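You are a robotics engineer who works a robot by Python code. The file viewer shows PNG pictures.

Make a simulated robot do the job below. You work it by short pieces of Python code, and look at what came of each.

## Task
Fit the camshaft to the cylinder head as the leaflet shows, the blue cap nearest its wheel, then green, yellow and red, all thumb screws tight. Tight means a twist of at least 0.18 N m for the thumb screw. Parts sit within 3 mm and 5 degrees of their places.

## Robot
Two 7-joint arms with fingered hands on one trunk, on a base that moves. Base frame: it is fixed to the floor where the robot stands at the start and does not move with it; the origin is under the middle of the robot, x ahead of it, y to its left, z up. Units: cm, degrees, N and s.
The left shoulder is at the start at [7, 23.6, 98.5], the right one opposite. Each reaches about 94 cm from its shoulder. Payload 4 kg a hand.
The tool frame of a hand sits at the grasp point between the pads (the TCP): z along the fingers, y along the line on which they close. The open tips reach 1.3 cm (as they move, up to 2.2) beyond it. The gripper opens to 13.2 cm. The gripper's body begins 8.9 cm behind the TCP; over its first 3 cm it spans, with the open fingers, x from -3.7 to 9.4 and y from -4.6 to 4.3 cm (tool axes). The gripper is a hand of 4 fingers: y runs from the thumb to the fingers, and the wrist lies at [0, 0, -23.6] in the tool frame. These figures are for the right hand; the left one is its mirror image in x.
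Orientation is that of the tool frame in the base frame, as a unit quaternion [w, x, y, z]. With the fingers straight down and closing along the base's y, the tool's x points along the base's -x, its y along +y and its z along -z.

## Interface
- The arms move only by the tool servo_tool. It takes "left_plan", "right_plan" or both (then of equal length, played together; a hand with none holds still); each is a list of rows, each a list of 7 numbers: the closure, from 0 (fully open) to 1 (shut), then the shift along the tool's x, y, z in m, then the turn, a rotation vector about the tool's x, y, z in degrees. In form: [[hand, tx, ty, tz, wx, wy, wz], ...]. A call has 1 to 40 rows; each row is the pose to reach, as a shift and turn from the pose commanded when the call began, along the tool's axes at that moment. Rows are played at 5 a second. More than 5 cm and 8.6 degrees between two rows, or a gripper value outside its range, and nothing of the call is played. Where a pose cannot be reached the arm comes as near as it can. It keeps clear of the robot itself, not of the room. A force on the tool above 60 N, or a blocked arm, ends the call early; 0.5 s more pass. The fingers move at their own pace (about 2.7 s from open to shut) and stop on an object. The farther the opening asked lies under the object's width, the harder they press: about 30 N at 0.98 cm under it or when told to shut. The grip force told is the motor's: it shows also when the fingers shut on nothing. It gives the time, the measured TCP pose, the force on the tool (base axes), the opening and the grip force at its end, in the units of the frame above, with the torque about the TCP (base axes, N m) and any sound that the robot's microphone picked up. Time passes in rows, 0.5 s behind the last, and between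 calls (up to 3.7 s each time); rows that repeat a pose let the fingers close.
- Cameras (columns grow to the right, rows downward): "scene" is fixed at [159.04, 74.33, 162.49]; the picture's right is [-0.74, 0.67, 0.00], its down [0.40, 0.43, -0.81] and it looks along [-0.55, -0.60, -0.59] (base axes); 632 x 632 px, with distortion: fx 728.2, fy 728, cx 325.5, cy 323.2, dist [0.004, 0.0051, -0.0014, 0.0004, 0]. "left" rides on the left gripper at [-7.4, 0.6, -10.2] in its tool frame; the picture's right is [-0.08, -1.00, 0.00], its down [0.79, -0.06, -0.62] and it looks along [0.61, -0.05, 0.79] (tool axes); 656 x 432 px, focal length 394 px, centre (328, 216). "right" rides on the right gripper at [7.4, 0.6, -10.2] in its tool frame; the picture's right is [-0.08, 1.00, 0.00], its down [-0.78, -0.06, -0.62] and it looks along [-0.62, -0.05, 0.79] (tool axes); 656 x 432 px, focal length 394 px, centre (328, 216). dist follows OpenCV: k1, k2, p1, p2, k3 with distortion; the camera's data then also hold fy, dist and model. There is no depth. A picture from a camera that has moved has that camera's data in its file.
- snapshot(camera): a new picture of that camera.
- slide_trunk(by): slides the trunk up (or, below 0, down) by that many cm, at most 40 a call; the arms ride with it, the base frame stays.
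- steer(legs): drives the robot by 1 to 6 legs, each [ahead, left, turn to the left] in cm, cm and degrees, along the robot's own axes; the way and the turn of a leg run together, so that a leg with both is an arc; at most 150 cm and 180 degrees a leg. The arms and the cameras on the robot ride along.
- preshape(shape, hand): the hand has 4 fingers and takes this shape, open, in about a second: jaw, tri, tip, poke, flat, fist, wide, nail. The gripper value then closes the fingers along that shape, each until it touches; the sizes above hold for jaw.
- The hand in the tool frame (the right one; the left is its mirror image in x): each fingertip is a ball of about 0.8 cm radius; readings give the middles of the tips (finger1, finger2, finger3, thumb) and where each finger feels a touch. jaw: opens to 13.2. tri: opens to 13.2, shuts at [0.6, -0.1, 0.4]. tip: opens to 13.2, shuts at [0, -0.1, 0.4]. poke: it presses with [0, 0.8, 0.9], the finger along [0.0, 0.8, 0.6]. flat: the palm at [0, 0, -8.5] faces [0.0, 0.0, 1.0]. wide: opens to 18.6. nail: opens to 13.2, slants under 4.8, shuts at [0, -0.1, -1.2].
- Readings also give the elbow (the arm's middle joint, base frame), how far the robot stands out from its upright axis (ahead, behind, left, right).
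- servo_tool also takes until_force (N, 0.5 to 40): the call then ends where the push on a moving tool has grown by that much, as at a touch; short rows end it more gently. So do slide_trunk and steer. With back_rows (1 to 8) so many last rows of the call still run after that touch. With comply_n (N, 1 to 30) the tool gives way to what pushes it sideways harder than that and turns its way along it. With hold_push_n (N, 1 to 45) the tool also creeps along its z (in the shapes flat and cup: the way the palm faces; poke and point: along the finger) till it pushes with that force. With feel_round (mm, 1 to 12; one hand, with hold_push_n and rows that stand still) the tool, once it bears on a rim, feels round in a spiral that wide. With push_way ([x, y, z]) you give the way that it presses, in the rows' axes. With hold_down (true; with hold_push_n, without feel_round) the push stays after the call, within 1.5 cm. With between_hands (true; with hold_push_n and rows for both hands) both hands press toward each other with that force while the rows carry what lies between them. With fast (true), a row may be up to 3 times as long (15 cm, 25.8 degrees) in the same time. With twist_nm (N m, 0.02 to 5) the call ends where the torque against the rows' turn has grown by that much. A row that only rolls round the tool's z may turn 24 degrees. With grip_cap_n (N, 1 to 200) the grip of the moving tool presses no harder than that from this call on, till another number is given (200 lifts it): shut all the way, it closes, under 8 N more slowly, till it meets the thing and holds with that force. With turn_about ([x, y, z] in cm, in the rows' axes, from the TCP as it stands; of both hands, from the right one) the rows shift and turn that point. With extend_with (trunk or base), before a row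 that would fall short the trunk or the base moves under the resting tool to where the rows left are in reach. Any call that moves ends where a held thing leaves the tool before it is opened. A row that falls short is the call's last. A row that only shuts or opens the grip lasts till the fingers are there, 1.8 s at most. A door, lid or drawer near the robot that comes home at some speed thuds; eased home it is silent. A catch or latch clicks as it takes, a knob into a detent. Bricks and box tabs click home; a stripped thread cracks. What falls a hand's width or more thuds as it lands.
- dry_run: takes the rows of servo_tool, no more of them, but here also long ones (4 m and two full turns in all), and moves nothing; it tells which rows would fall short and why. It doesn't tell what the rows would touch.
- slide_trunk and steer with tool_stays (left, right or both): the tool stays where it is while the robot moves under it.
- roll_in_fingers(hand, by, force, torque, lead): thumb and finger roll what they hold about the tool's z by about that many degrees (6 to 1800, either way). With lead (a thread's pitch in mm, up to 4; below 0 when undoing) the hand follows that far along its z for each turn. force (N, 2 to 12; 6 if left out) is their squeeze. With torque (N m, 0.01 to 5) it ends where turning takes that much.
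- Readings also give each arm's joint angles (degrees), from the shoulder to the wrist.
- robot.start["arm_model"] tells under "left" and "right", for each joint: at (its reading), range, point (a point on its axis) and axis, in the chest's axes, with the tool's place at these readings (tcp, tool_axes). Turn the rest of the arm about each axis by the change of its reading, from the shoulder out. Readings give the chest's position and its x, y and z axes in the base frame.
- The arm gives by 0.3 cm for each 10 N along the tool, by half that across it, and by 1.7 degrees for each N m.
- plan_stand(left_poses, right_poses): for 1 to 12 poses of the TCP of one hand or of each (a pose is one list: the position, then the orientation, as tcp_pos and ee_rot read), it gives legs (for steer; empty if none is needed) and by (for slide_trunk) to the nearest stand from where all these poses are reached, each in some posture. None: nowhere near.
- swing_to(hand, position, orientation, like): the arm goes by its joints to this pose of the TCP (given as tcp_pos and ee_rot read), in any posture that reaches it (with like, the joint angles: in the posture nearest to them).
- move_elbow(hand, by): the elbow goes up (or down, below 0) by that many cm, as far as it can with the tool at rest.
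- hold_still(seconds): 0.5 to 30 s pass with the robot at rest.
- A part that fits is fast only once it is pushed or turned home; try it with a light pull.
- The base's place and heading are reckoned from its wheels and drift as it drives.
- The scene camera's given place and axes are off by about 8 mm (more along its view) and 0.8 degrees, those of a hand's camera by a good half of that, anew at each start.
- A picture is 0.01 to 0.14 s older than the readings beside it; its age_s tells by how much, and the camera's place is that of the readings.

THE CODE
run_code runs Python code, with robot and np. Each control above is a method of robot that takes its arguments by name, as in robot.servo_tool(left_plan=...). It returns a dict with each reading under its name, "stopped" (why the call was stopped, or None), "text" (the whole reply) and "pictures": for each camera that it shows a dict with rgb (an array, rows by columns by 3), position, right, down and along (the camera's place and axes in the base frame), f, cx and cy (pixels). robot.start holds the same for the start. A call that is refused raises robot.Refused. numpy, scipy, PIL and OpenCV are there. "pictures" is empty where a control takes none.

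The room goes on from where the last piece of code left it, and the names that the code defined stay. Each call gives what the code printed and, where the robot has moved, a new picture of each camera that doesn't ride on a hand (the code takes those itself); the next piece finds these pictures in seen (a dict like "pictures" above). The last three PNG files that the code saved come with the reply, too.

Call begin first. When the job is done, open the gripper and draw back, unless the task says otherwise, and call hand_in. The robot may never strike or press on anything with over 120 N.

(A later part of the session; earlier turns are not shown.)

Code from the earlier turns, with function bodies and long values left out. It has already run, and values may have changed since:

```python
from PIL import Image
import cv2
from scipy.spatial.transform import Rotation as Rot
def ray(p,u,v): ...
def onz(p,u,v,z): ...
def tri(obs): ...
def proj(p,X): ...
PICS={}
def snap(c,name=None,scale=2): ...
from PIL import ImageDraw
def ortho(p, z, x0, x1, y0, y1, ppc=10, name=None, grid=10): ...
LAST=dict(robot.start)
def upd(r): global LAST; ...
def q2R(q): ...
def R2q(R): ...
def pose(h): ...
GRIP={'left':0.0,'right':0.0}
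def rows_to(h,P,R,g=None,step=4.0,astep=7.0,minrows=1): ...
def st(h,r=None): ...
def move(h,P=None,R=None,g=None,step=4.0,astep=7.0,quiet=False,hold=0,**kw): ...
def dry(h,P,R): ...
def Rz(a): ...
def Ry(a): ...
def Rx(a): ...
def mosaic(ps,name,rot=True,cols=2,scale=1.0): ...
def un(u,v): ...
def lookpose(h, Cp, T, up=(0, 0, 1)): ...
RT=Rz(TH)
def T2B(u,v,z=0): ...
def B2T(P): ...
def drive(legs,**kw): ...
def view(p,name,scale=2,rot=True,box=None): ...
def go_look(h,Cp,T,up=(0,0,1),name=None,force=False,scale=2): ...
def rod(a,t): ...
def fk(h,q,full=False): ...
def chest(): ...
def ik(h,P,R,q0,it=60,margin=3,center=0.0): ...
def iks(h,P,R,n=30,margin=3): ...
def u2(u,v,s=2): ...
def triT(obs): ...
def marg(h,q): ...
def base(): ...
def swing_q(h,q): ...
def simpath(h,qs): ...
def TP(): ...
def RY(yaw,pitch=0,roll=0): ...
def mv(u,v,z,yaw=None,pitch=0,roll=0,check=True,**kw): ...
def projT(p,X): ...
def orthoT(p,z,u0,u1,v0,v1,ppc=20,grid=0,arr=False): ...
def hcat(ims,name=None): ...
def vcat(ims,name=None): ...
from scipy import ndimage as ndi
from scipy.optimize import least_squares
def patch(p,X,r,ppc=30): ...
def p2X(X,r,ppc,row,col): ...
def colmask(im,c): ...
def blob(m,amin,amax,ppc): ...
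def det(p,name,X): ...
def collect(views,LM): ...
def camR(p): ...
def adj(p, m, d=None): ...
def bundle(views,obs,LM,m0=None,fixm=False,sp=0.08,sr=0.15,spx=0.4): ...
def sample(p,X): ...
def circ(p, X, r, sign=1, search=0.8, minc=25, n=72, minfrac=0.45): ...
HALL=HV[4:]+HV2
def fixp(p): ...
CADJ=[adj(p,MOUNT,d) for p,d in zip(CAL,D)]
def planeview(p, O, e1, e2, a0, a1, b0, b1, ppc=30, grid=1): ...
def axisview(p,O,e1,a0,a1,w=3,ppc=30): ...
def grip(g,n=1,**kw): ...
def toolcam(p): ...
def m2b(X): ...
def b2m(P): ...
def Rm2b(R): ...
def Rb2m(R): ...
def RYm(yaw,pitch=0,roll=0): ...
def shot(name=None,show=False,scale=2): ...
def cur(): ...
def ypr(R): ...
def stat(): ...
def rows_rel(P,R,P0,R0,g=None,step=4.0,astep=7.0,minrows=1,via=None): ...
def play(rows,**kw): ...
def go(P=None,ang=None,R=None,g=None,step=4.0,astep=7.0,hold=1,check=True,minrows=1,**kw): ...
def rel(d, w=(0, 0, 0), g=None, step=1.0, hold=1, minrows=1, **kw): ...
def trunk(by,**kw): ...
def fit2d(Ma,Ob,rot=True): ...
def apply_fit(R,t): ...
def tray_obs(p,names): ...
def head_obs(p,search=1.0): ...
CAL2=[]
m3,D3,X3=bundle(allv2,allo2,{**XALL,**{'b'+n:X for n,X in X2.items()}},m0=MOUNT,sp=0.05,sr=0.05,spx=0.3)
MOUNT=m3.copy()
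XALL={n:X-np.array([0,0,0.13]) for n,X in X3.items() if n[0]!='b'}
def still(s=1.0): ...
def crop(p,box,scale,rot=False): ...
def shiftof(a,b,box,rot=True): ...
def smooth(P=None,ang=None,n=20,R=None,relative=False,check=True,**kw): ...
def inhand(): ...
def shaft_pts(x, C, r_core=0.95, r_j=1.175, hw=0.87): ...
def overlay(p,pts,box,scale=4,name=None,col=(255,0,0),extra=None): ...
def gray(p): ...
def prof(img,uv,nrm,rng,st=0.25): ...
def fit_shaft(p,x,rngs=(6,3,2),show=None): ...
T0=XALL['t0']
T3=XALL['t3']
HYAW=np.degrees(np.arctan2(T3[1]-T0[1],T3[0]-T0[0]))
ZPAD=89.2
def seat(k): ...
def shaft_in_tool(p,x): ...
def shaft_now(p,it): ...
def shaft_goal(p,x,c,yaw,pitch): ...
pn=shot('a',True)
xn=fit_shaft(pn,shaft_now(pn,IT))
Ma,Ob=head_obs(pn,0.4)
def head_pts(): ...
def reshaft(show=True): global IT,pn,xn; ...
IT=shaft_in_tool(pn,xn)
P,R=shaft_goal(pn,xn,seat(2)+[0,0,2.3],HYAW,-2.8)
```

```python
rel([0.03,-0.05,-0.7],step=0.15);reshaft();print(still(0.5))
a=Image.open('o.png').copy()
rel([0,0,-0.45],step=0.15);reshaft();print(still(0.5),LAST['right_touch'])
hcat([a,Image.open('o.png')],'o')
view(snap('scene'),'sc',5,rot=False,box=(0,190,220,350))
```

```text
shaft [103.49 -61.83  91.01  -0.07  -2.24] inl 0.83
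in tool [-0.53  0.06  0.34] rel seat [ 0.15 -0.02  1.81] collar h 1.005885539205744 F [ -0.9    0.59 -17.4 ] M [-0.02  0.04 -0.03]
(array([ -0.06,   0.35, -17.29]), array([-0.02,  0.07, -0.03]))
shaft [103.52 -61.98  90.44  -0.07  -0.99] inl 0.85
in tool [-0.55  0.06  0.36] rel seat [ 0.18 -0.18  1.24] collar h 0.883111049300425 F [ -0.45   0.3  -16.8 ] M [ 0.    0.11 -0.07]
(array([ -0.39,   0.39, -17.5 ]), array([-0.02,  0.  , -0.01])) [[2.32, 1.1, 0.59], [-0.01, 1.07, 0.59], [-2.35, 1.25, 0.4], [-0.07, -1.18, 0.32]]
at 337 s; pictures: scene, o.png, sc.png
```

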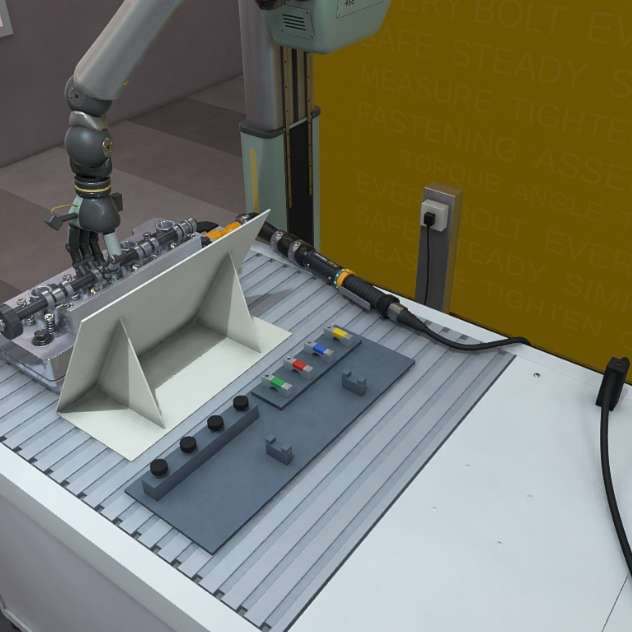

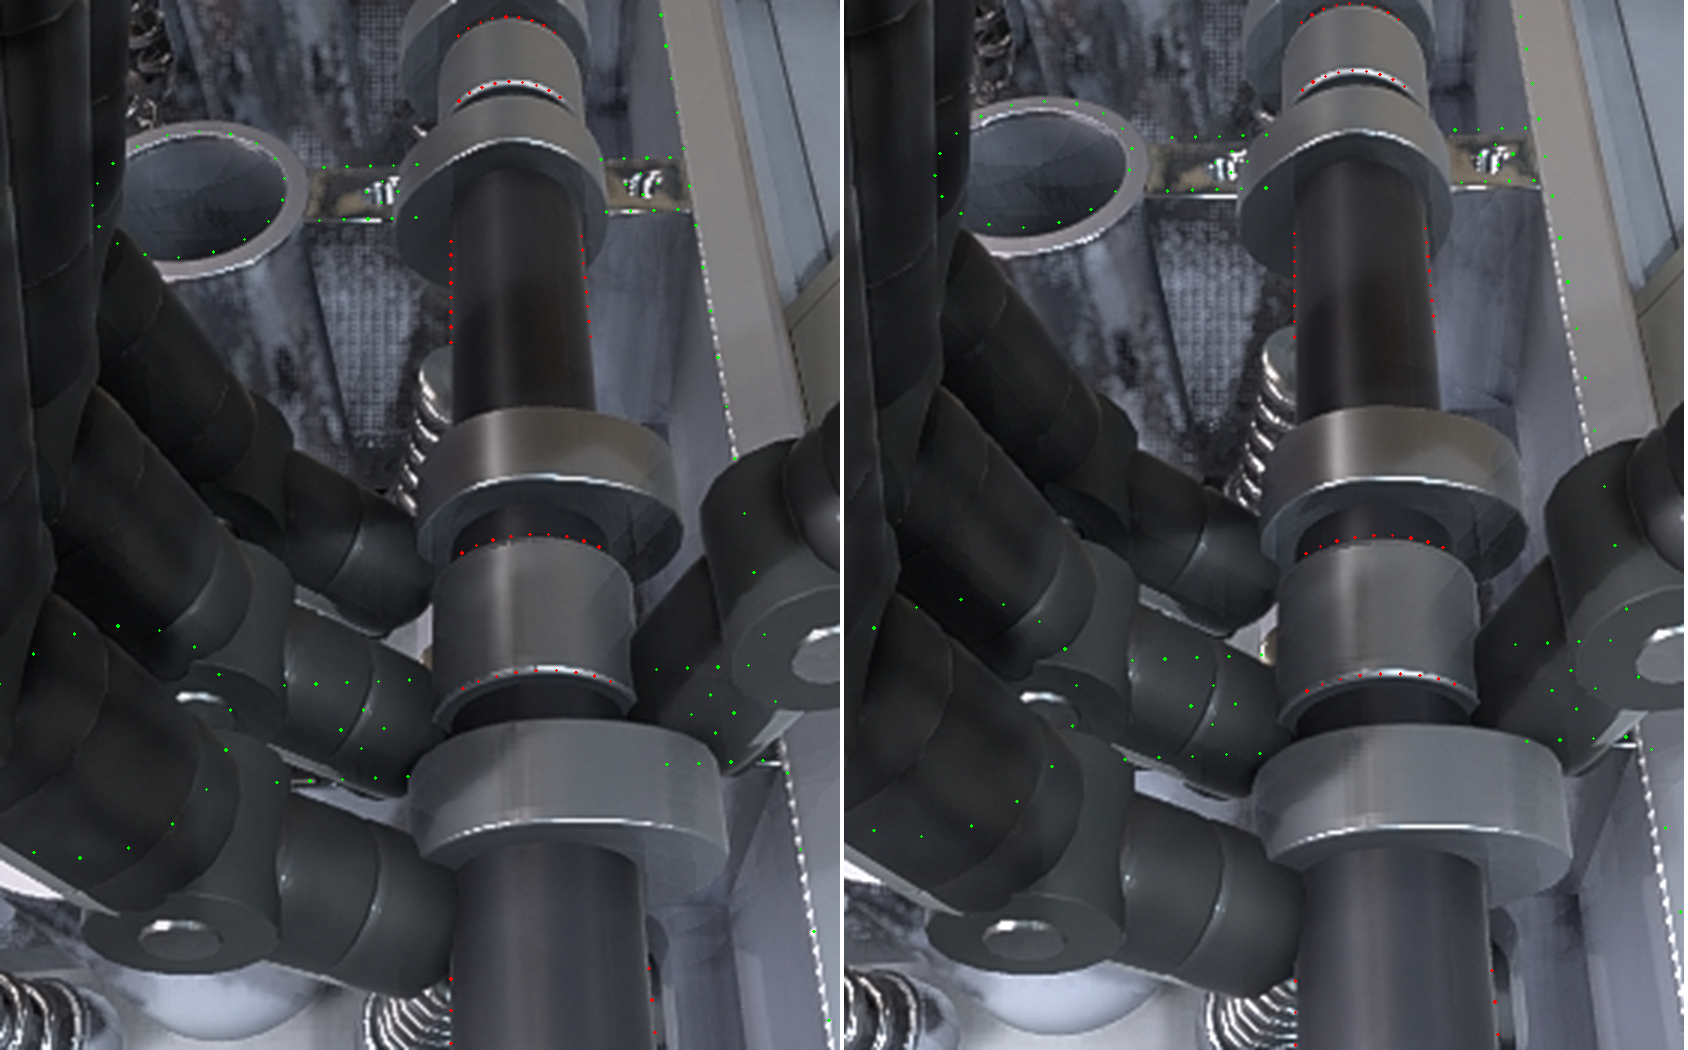

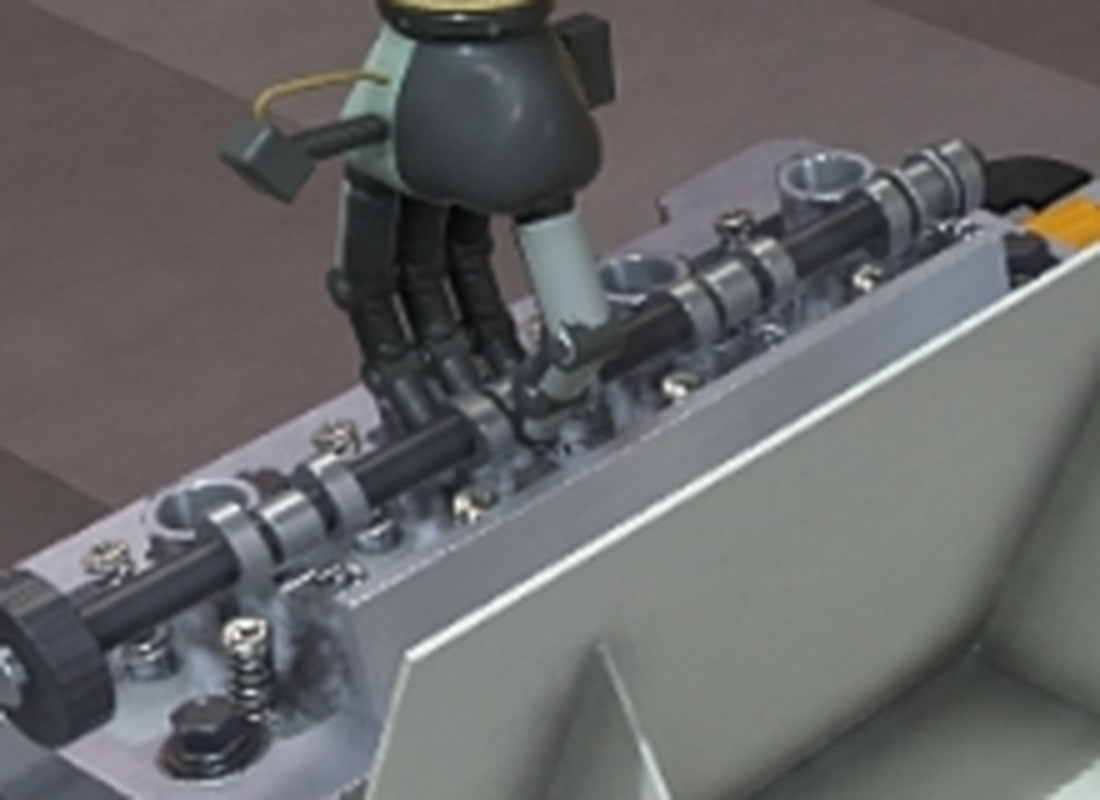

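```python
rel([0,0.05,0],w=(0,-2.5,0),minrows=5);reshaft(False)
for k in range(3):
    rel([-0.1,0,0],minrows=2);reshaft();print(still(0.5))
    if xn[4]<-2:break
view(snap('scene'),'sc',10,rot=False,box=(130,200,220,280))
```

```text
STOP: stopped in row 4 (right hand): the held thing left the tool; the commanded pose is now the measured one
shaft [103.34 -61.77  91.18   0.15  -1.06] inl 0.52
in tool [-0.81 -0.03  0.43] rel seat [0.01 0.03 1.98] collar h 1.6045699372935103 F [-0.24 -0.16  2.3 ] M [-0.03  0.06 -0.03]
shaft [103.45 -61.83  91.18   0.23  -1.46] inl 0.52
in tool [-0.62 -0.09  0.44] rel seat [ 0.11 -0.02  1.98] collar h 1.4556769569168866 F [-0.43 -0.12  2.6 ] M [ 0.01  0.11 -0.01]
(array([-0.35,  1.45,  2.97]), array([-0.02,  0.15, -0.01]))
shaft [103.91 -61.75  91.53   0.34  -2.12] inl 0.51
in tool [-0.24 -0.06  0.09] rel seat [0.57 0.05 2.33] collar h 1.5697388769202505 F [1.71 1.9  3.4 ] M [ 0.02  0.09 -0.05]
(array([0.93, 1.02, 2.97]), array([ 0.03,  0.03, -0.06]))
at 344 s; pictures: scene, o.png, sc.png
```

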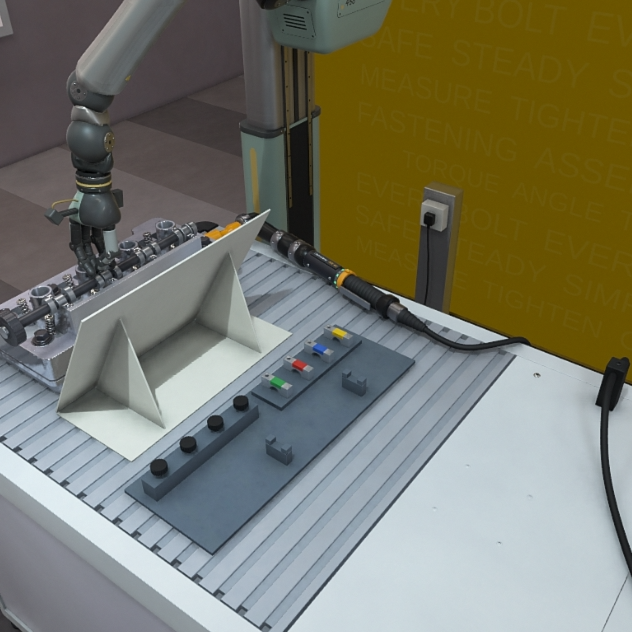

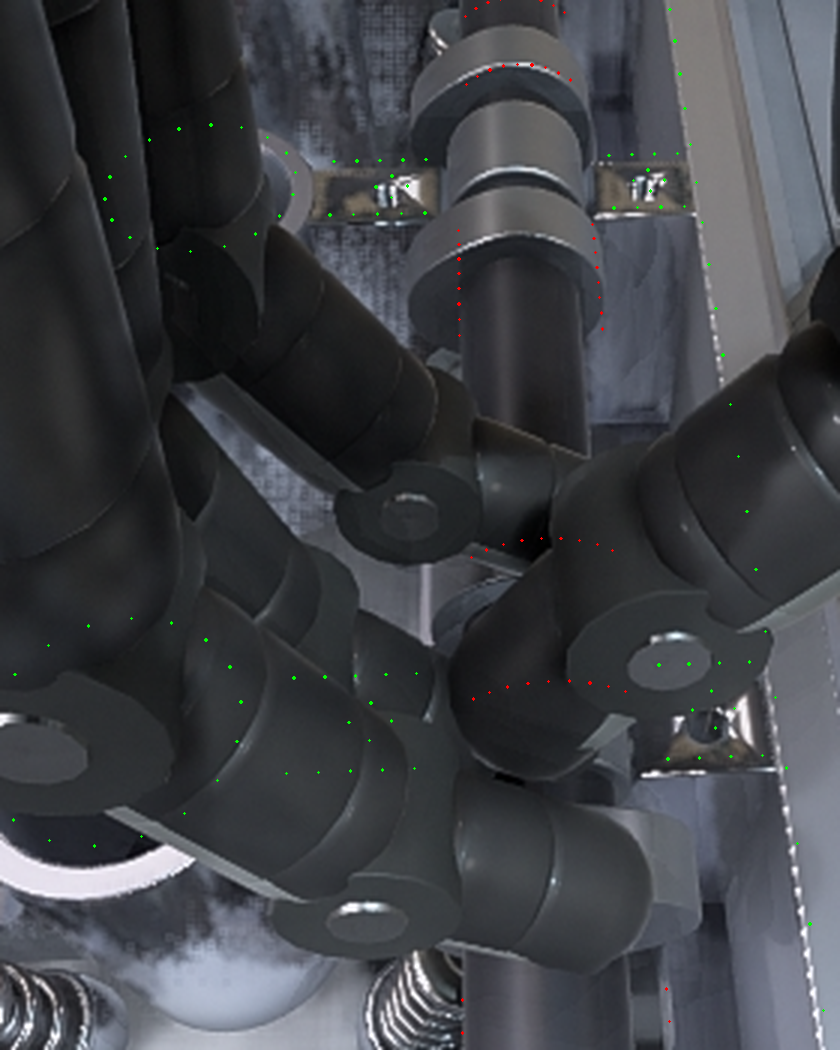

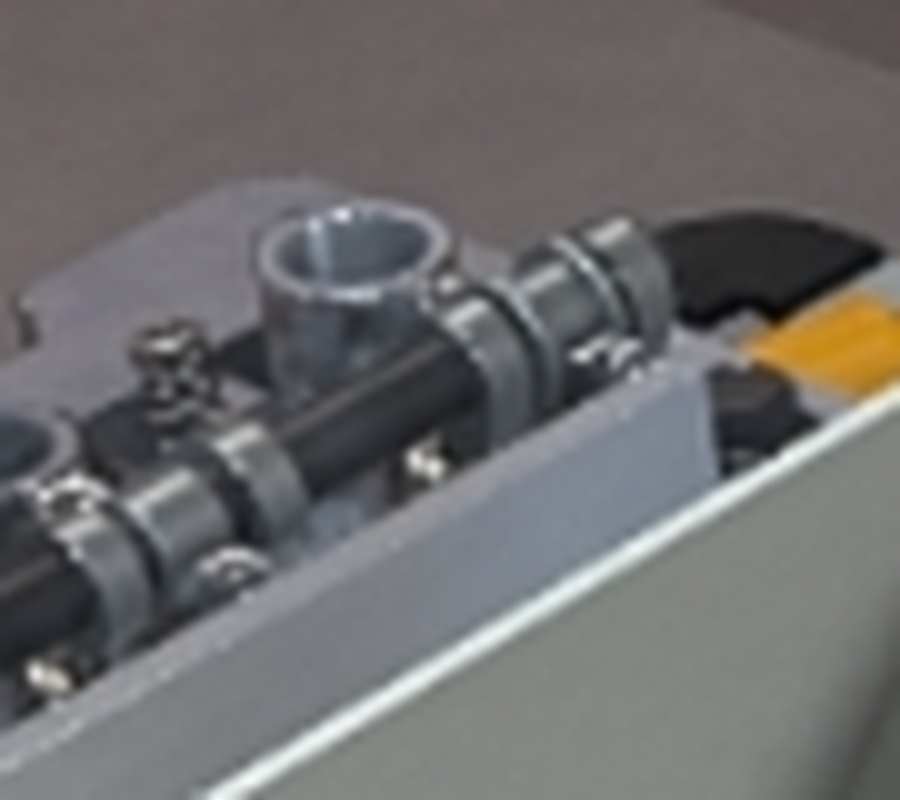

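```python
rel([0,0,1.5],step=0.5);print(still(0.5))
go([103,-62,97],180,g=0.0,step=2)
ps=[shot()]
go([92,-63,95],(135,10));ps.append(shot())
go([83,-63.5,94],(90,10));ps.append(shot('c0'))
go([98,-63.5,95],(90,10));ps.append(shot())
go([112,-63.5,95],(90,10));ps.append(shot())
go([112,-61.8,96],(0,10));ps.append(shot())
mosaic(ps,'m1');SH=ps
view(ps[2],'z1',5,box=(200,120,460,340))
```

```text
(array([0.1 , 0.09, 0.34]), array([-0.  ,  0.03,  0.02]))
at 360 s; pictures: scene, m1.png, z1.png
```

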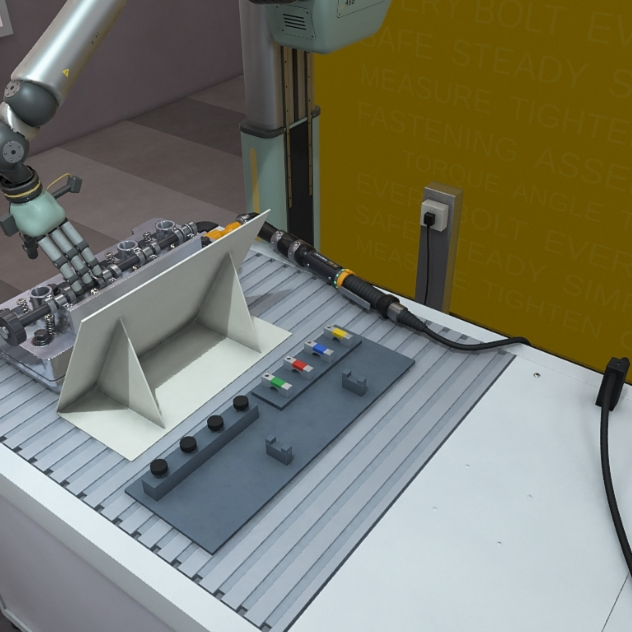

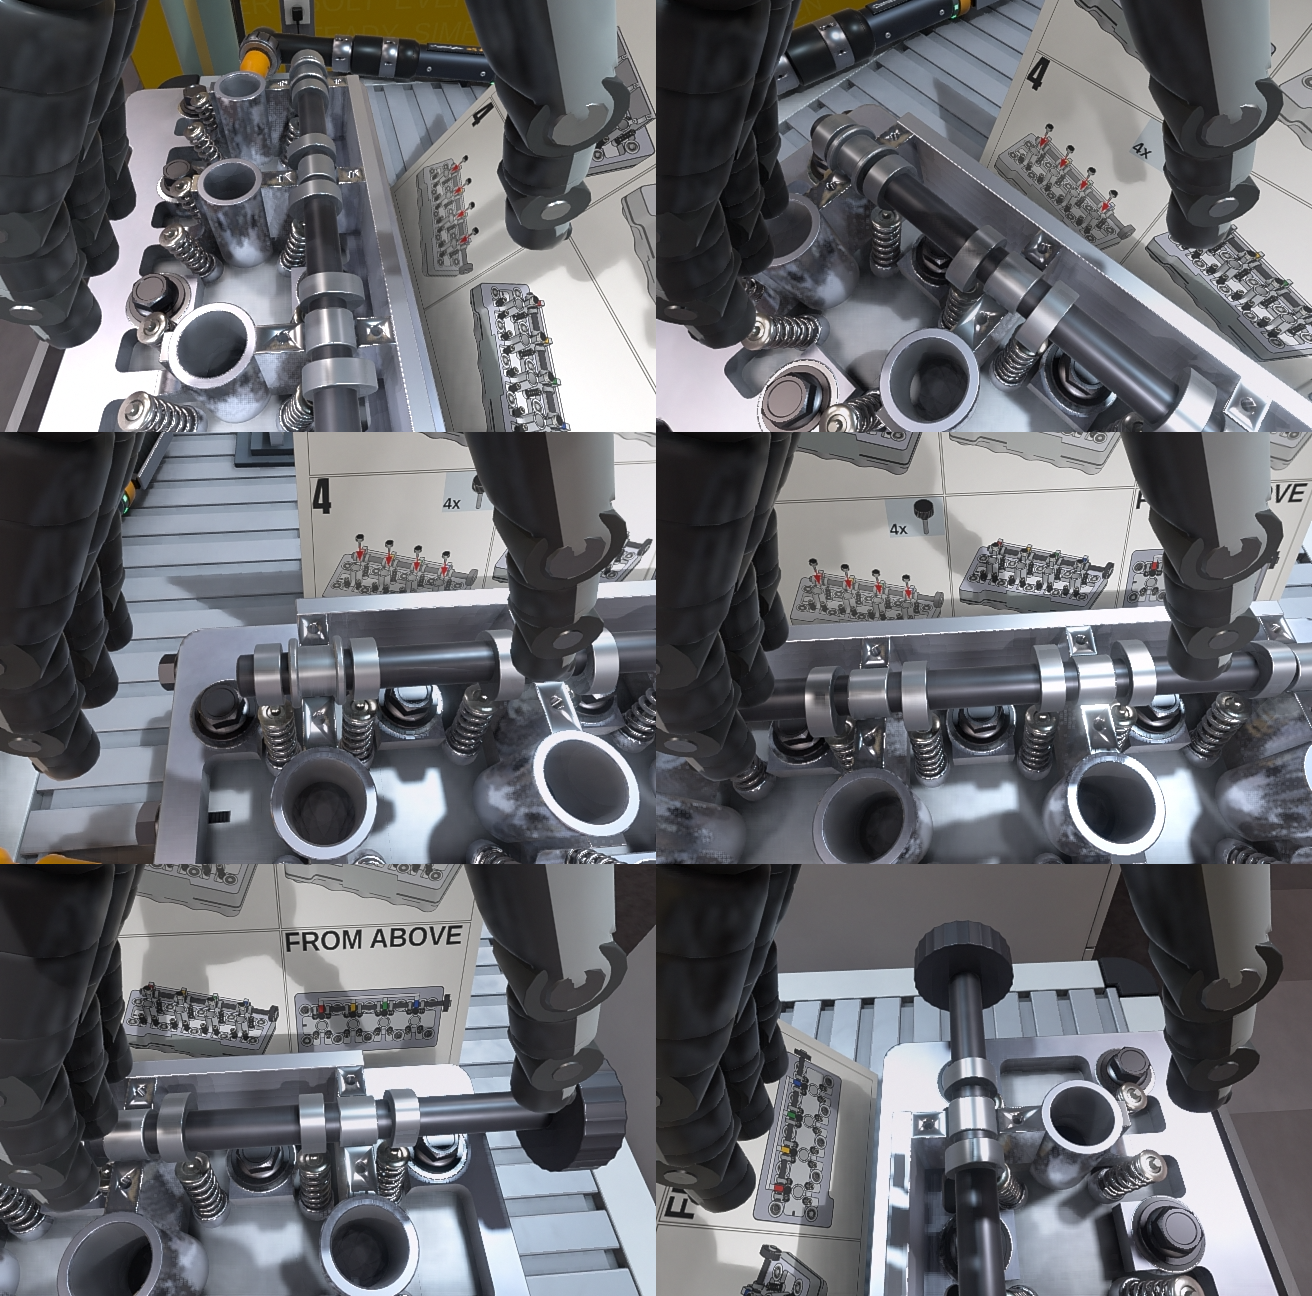

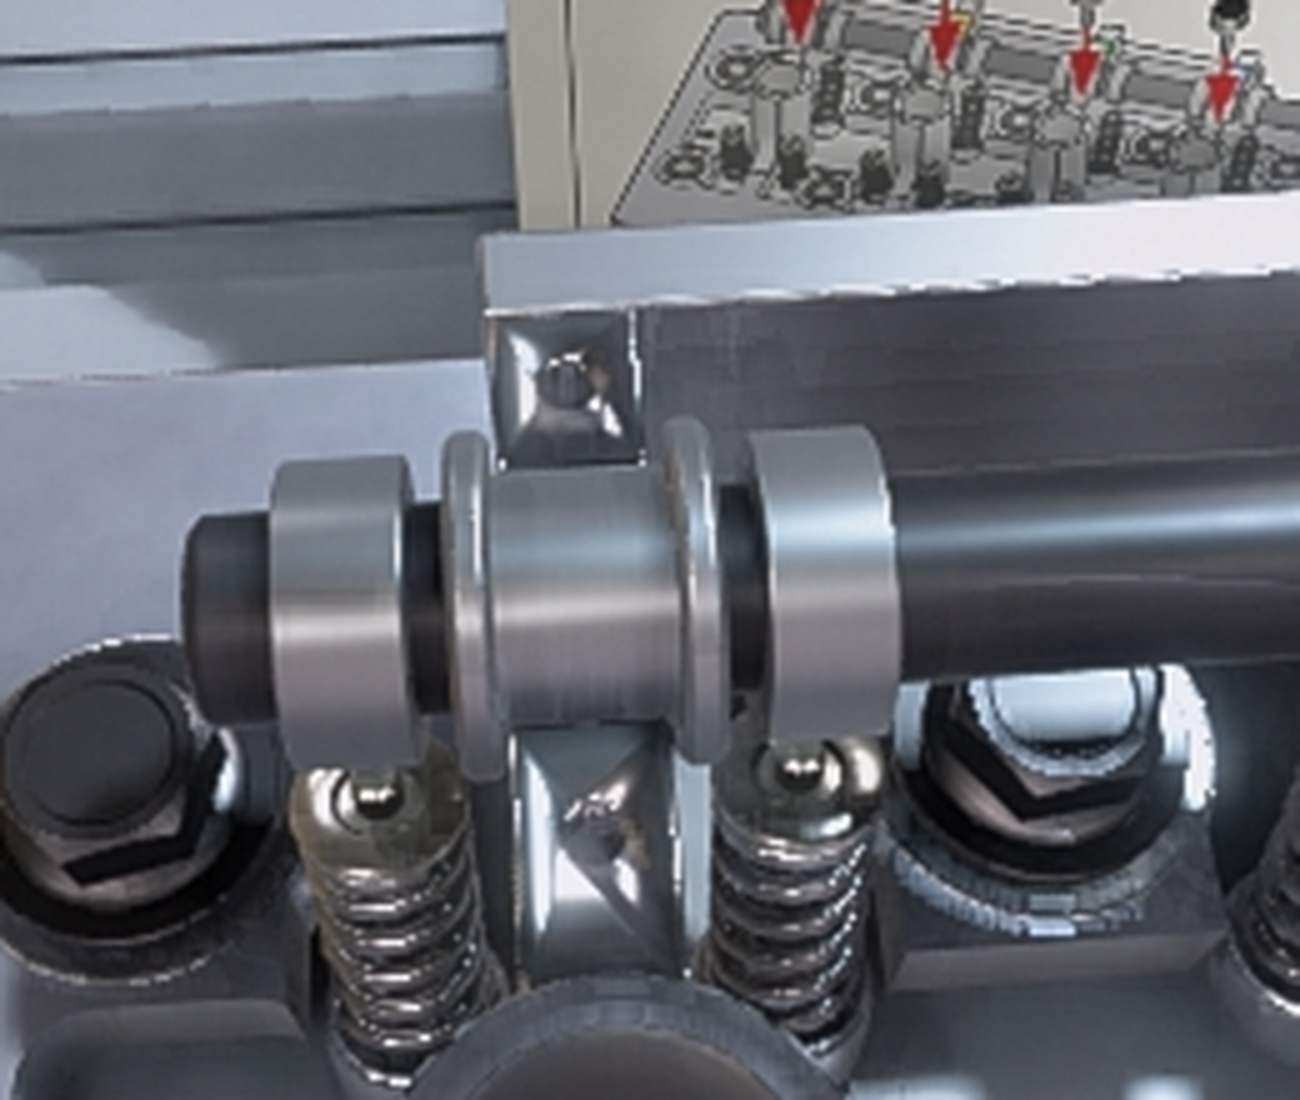

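```python
HC=np.array([98.22,-67.255]);HR=Rz(HYAW)
def H(du,dv,z): # head frame: du along shaft from middle, dv from tube line
    return HR@np.array([du,dv,0])+np.array([HC[0],HC[1],z])
HU=[(k-1.5)*10.233 for k in range(4)]
HP=dict(zt=89.33,ri=1.6,ro=1.99,zw=89.25,wi=8.47,wo=9.37,zp=89.2,hw=0.68)
def head_model(hp=None,skip=()):
    hp=hp or HP;pts=[];tan=[];lab=[]
    for k in range(4):
        for a in np.radians(np.arange(0,360,10)):
            c,s=np.cos(a),np.sin(a)
            for r,l in((hp['ri'],'ri'),(hp['ro'],'ro')):
                pts.append(H(HU[k]+r*c,r*s,hp['zt']));tan.append(HR@[-s,c,0]);lab.append(l)
        if k in skip:continue
        for dv in list(np.arange(2.2,3.9,0.2))+list(np.arange(7.1,8.4,0.2)):
            for du in(-1,1):pts.append(H(HU[k]+du*hp['hw'],dv,hp['zp']));tan.append(HR@[0,1,0]);lab.append('pad')
    for du in np.arange(-15.5,15.6,0.7):
        pts.append(H(du,hp['wi'],hp['zw']));tan.append(HR@[1,0,0]);lab.append('wi')
        pts.append(H(du,hp['wo'],hp['zw']));tan.append(HR@[1,0,0]);lab.append('wo')
    return np.array(pts),np.array(tan),np.array(lab)
def repose(p,d):
    q=dict(p);Dm=Rot.from_rotvec(d[3:],degrees=True).as_matrix();Db=RT@Dm@RT.T
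    q['position']=p['tp']+RT@d[:3]+Db@(p['position']-p['tp'])
    for k in('right','down','along'):q[k]=Db@p[k]
    q['tp']=p['tp']+RT@d[:3];q['tR']=Db@p['tR'];q['P']=RT.T@q['tp'];q['R']=RT.T@q['tR'];q.pop('pos0',None);q.pop('R0',None)
    return q
def edges(p,pts,tan,rng,thr=5):
    uv=projT(p,pts);tt=projT(p,pts+0.05*tan)-uv;tt/=np.linalg.norm(tt,axis=1)[:,None];nr=np.stack([-tt[:,1],tt[:,0]],1)
    img=gray(p);S=0
    for s in(-1,0,1):t,S_=prof(img,uv+s*tt,nr,rng+1);S=S+S_/3
    sc=np.linalg.norm(ndi.gaussian_filter1d(S,2.5,axis=1,order=1),axis=-1)*4/np.sqrt(3)
    sc[:,:4]=0;sc[:,-4:]=0
    k=sc.argmax(1);ok=(sc.max(1)>thr)&(k>4)&(k<len(t)-5)&(uv[:,0]>3)&(uv[:,0]<652)&(uv[:,1]>3)&(uv[:,1]<428)
    return uv+nr*t[k][:,None],nr,ok
def coarse(p,pts,tan,srch):
    G=cv2.GaussianBlur(gray(p).mean(-1),(0,0),1.0);gx=cv2.Sobel(G,cv2.CV_32F,1,0)/8;gy=cv2.Sobel(G,cv2.CV_32F,0,1)/8
    g=np.arange(-srch,srch+1e-6,0.05);best=None
    uv=projT(p,pts);tt=projT(p,pts+0.05*tan)-uv;tt/=np.linalg.norm(tt,axis=1)[:,None]
    D=np.array([[a,b,0] for a in g for b in g]);q=projT(p,pts[None]-D[:,None]).astype(np.float32)
    e=np.abs(-cv2.remap(gx,q[...,0],q[...,1],cv2.INTER_LINEAR)*tt[:,1]+cv2.remap(gy,q[...,0],q[...,1],cv2.INTER_LINEAR)*tt[:,0])
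    sc=np.minimum(e,15).sum(1);return D[sc.argmax()]
def track(p,model,srch=0.5,sp=(0.3,0.3,0.12),sr=0.15,quiet=False):
    pts,tan,lab=model;d=np.zeros(6)
    if srch:d[:3]=coarse(p,pts,tan,srch)
    for rng in(3,2,1.5):
        tg,nr,ok=edges(repose(p,d),pts,tan,rng)
        f=lambda x:np.r_[((projT(repose(p,x),pts[ok])-tg[ok])*nr[ok]).sum(1)/2.0,x[:3]/np.array(sp)*0.25,x[3:]/sr*0.25]
        s=least_squares(f,d,loss='cauchy',f_scale=0.3);d=s.x
    q=repose(p,d);q['d']=d;res=s.fun[:-6]*2
    if not quiet:print('track d',d,'inl',(np.abs(res)<0.7).sum(),'/',ok.sum())
    return q
# calibrate the head model on the clean views
views=[adj(p,MOUNT) for p in HALL]
for p in views:p['P']=RT.T@p['tp'];p['R']=RT.T@p['tR']
for it in range(2):
    tv=[track(p,head_model(),quiet=it==0) for p in views]
    pts,tan,lab=head_model();E=[edges(q,pts,tan,2.5) for q in tv];keys=[k for k in HP if k!='zt']
    def f(x):
        P_=head_model({**HP,**dict(zip(keys,x))})[0]
        return np.concatenate([((projT(q,P_[ok])-tg[ok])*nr[ok]).sum(1) for q,(tg,nr,ok) in zip(tv,E)])
    s=least_squares(f,[HP[k] for k in keys],loss='cauchy',f_scale=0.5);HP.update(dict(zip(keys,s.x)));print({k:round(float(v),3) for k,v in HP.items()})
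HCLEAN=tv
SHT=[track(p,head_model()) for p in SH]
```

```text
{'zt': 89.33, 'ri': 1.6, 'ro': 1.99, 'zw': 89.222, 'wi': 8.451, 'wo': 9.401, 'zp': 89.267, 'hw': 0.655}
track d [ 0.04  0.   -0.1  -0.3   0.18  0.08] inl 136 / 151
track d [ 0.08  0.07 -0.04 -0.19 -0.    0.02] inl 237 / 283
track d [ 0.08 -0.02  0.04 -0.14 -0.13  0.15] inl 242 / 289
track d [ 0.16 -0.08  0.01 -0.14  0.08  0.05] inl 209 / 245
track d [-0.13 -0.05  0.01 -0.    0.05  0.11] inl 191 / 236
track d [-0.03 -0.04 -0.06 -0.08  0.09  0.02] inl 246 / 310
track d [-0.02  0.02 -0.04  0.02  0.03 -0.1 ] inl 185 / 227
track d [ 0.09  0.05  0.02 -0.08  0.05  0.1 ] inl 202 / 251
track d [-0.04  0.06 -0.04 -0.47  0.3   0.19] inl 299 / 342
track d [ 0.04  0.09 -0.05 -0.45  0.2   0.03] inl 241 / 270
{'zt': 89.33, 'ri': 1.6, 'ro': 1.99, 'zw': 89.223, 'wi': 8.445, 'wo': 9.397, 'zp': 89.296, 'hw': 0.65}
track d [-0.16  0.1   0.02 -0.33 -0.12  0.31] inl 310 / 358
track d [-0.11 -0.01  0.02  0.03 -0.07  0.46] inl 196 / 240
track d [-0.13  0.06  0.03  0.07  0.07  0.24] inl 183 / 218
track d [-0.07  0.24  0.01 -0.2   0.12  0.19] inl 229 / 274
track d [ 0.01  0.21  0.1  -0.02 -0.03  0.07] inl 159 / 201
track d [ 0.    0.1   0.   -0.01 -0.1   0.69] inl 105 / 121
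at 360 s; pictures: none, as the robot has not moved
```

```python
Oh=H(0,5.44,89.3);eh=HR@[1,0,0]
vcat([axisview(SHT[i],Oh,eh,-20,24,2.3,35) for i in (0,1,2,3,4,5)],'o');
```

```text
n [-0.    1.    0.03]
n [-0.    0.95  0.31]
n [-0.    0.91  0.42]
n [-0.    0.92  0.38]
n [-0.    0.93  0.38]
n [-0.    1.   -0.01]
at 360 s; pictures: o.png
```

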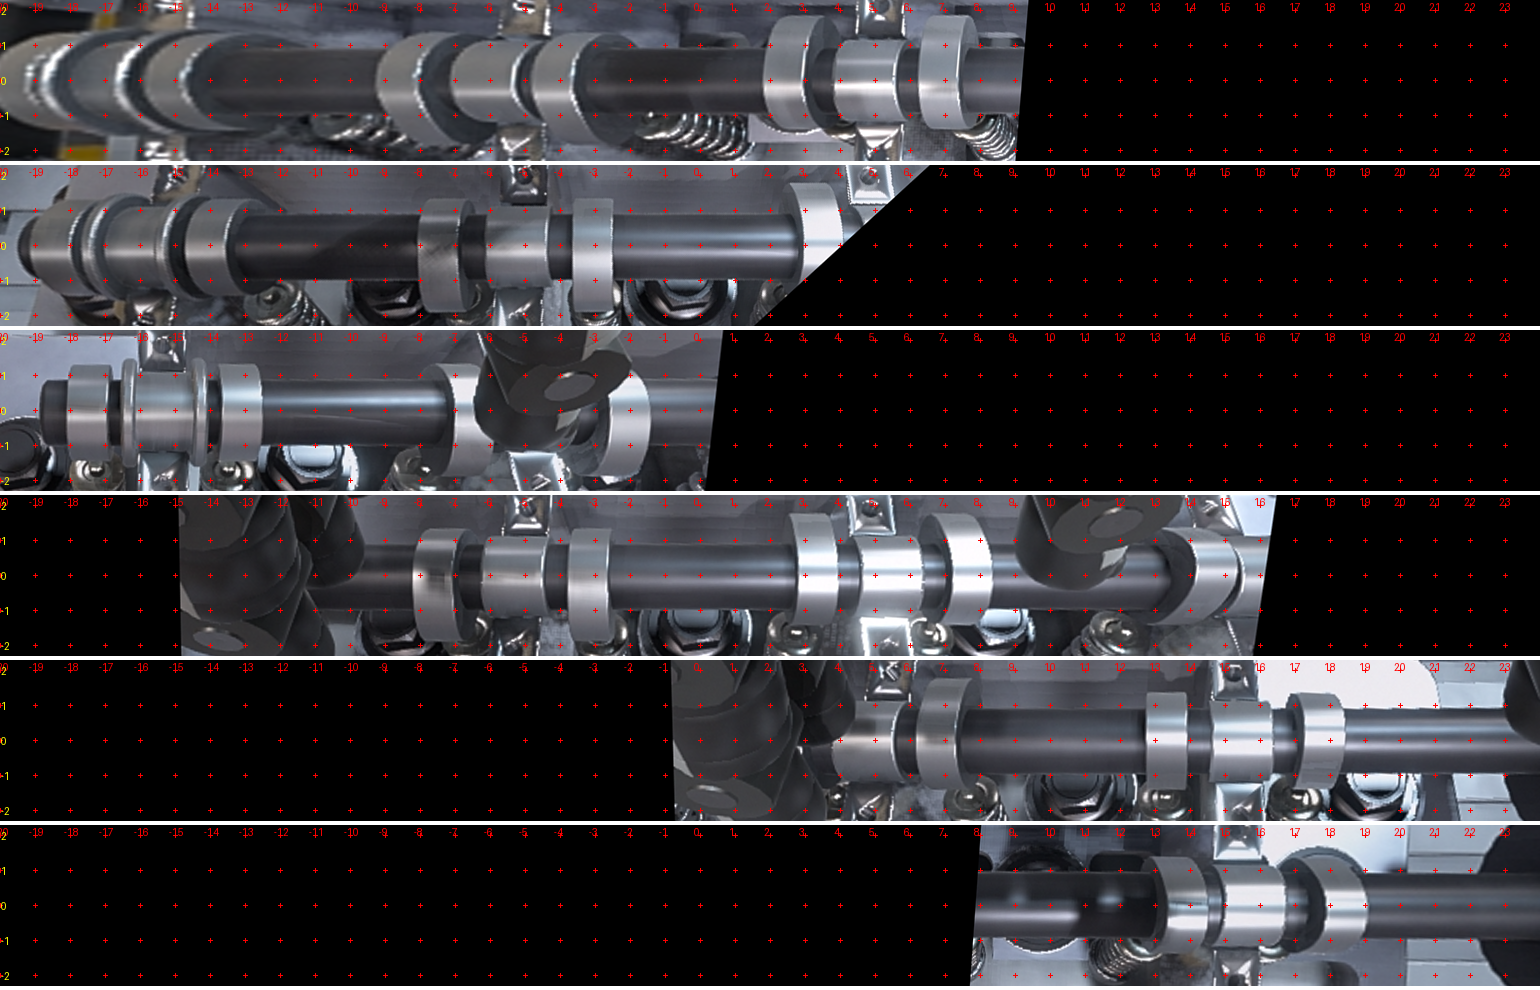

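```python
def unwrap(p,O,e,r,s0,s1,a0=-90,a1=90,ppc=40,ppd=6):
    e=np.array(e,float)/np.linalg.norm(e);n=np.cross([0,0,1],e);n/=np.linalg.norm(n);m=np.cross(e,n)
    a=np.radians(np.arange(a0,a1,1/ppd));s=np.arange(s1,s0,-1/ppc)
    X=np.array(O)+s[:,None,None]*e+r*(np.cos(a)[None,:,None]*m-np.sin(a)[None,:,None]*n)
    uv=projT(p,X).astype(np.float32);im=cv2.remap(p['rgb'],uv[...,0],uv[...,1],cv2.INTER_CUBIC)
    im=Image.fromarray(np.clip(im.astype(float)*2,0,255).astype(np.uint8));d=ImageDraw.Draw(im)
    for t in range(a0,a1,10):d.text(((t-a0)*ppd,0),'|%d'%t,fill=(255,0,0))
    return im
Ot=np.array([0,-15.0+0.021*100,79.27]);et=np.array([1,-0.021,0])
ims=[unwrap(CADJ[0],Ot,et,2.9,123,126.5),unwrap(CADJ[7],Ot,et,2.9,123,126.5),unwrap(SHT[5],Oh,eh,2.9,23.4,26.9),unwrap(SHT[4],Oh,eh,2.9,23.4,26.9)]
vcat(ims,'o');
def lobe_face(p,O,e,s):
    n=np.cross([0,0,1],e);n/=np.linalg.norm(n)
    return planeview(p,np.array(O)+s*np.array(e),-n,[0,0,1],-2.5,2.5,-2.5,2.5,70,0.5)
hcat([lobe_face(CADJ[0],Ot,et,112.4),lobe_face(CADJ[0],Ot,et,116.65),lobe_face(SHT[5],Oh,eh,12.7),lobe_face(SHT[5],Oh,eh,16.95)],'z1');
```

```text
at 360 s; pictures: o.png, z1.png
```

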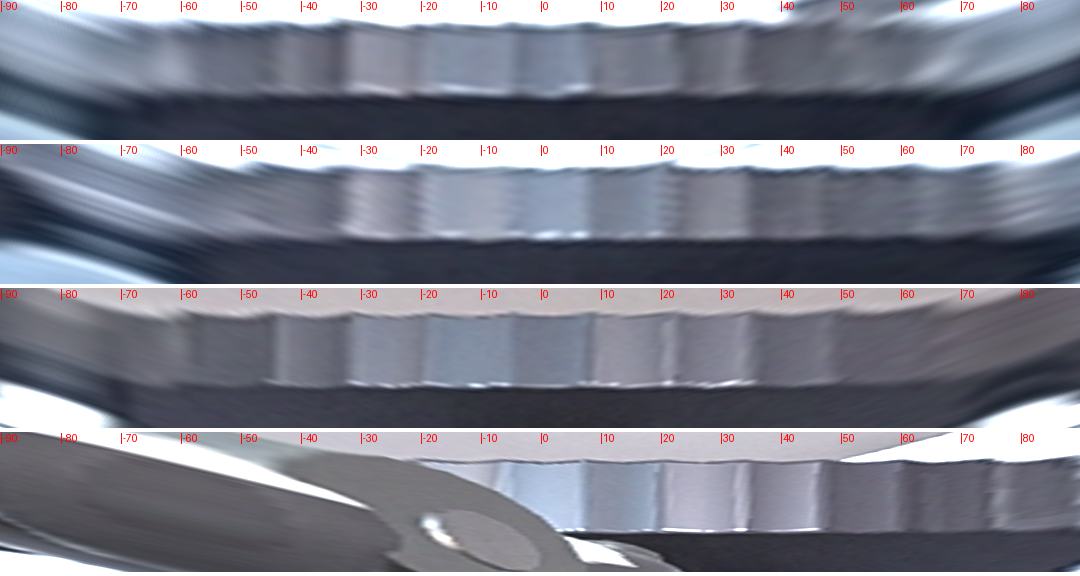

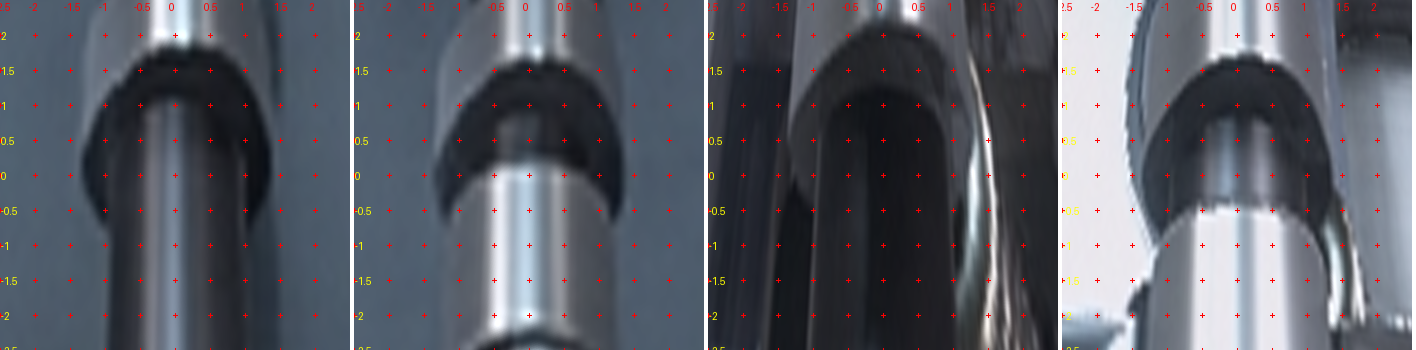

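```python
cv_=[adj(CAL2[i],MOUNT) for i in (6,7,1,0)]
hb=X3['bh_blue']-[0,0,0.13];hg=X3['bh_green']-[0,0,0.13];hr=X3['bh_red']-[0,0,0.13];print(hb)
ev=Rz(-1.15)@[0,1,0];eu=Rz(-1.15)@[1,0,0]
c1=adj(PICS['cap1'],MOUNT)
def capviews(p,h,side):
    d=det(p,'h_x',h);h=B2T(onz(p,*d[0],h[2]))
    return hcat([planeview(p,h,-ev,eu,-6.5,2,-1.5,1.5,80,0.5),planeview(p,h+side*0.68*eu,-ev,[0,0,1],-6.5,2,-3,0.5,80,0.5)])
vcat([capviews(cv_[0],hb,-1),capviews(c1,hb,-1),capviews(cv_[2],hb,1)],'o');
```

```text
[ 86.27 -27.28  78.81]
at 360 s; pictures: o.png
```

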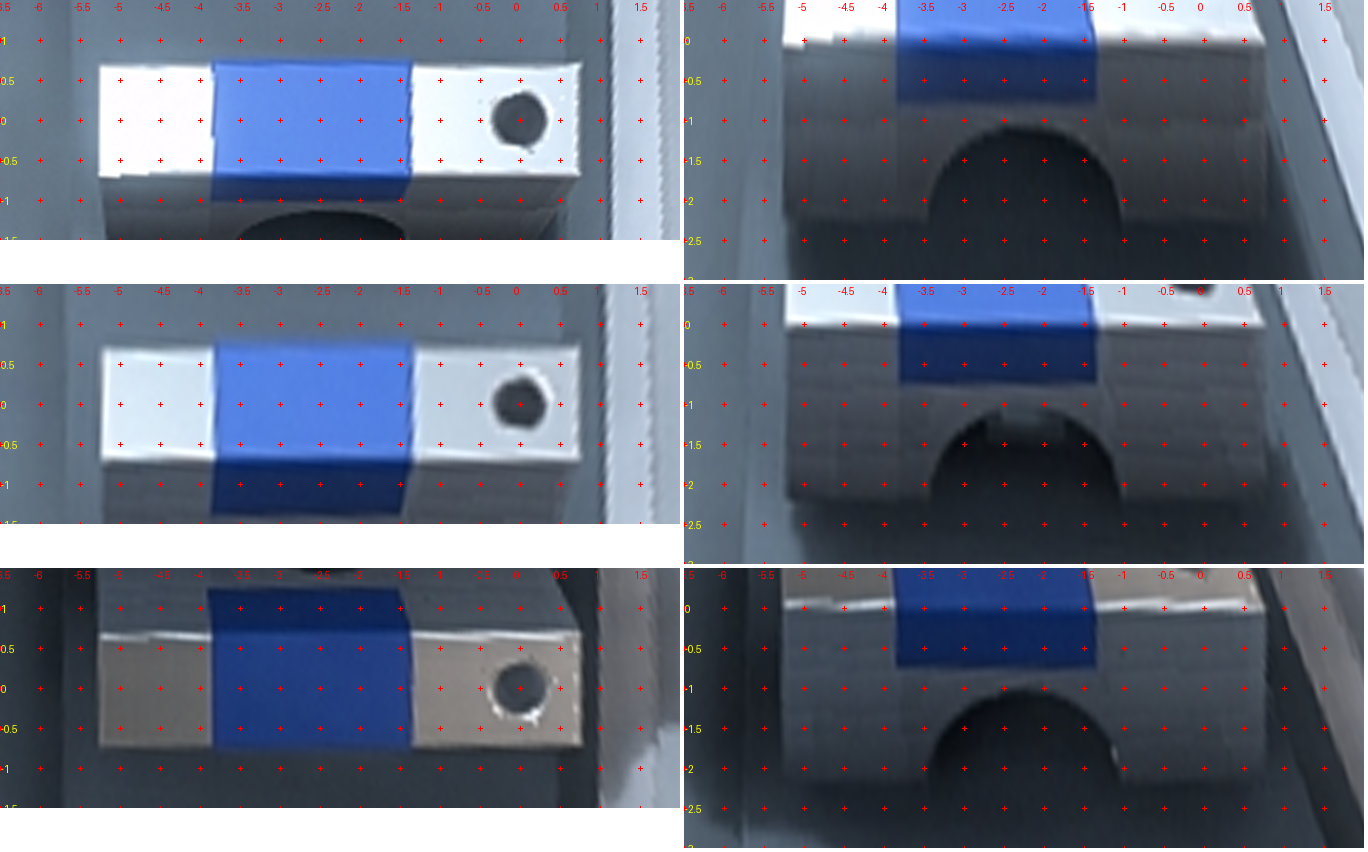

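```python
go([102,-61,108],0)
drive([[18,0,0]]);print(base(),chest()[0],LAST['right_joint angles'])
upd(robot.preshape(shape='tip',hand='right'));GRIP['right']=0
go([102,-22,108],0);print(LAST['right_joint angles'],B2T(LAST['right_elbow']))
go([90,-22,94],(0,5));p=shot('a',True);print(LAST['right_joint angles'],B2T(LAST['right_elbow']))
Ma,Ob=tray_obs(p,[n for n in XALL if n[0] in 'hs']);print(Ma,Ob)
```

```text
base [37.49, -43.49, 102.2] T [ 28.07 -50.09] stop None
[ 28.07 -50.09  90.7 ] [ 37.68 -42.98 133.31] [5.2, 139.9, -88.5, 101.5, -8.0, 38.3, 86.4]
[-10.9, 134.0, -54.5, 90.6, -20.2, 42.5, 100.9] [ 78.   -36.71 155.01]
[-16.4, 123.0, -46.8, 105.3, -19.2, 21.9, 108.1] [ 82.02 -36.03 149.16]
[array([ 98.29, -27.52,  78.87]), array([ 92.28, -27.39,  78.89]), array([ 86.28, -27.26,  78.91]), array([107.36, -25.46,  80.73]), array([113.39, -25.58,  80.7 ]), array([119.45, -25.71,  80.66])] [array([ 98.13, -27.4 ,  78.87]), array([ 92.11, -27.25,  78.89]), array([ 86.1 , -27.1 ,  78.91]), array([107.26, -25.38,  80.73]), array([113.3 , -25.53,  80.7 ]), array([119.42, -25.68,  80.66])]
at 369 s; pictures: scene, a.png
```

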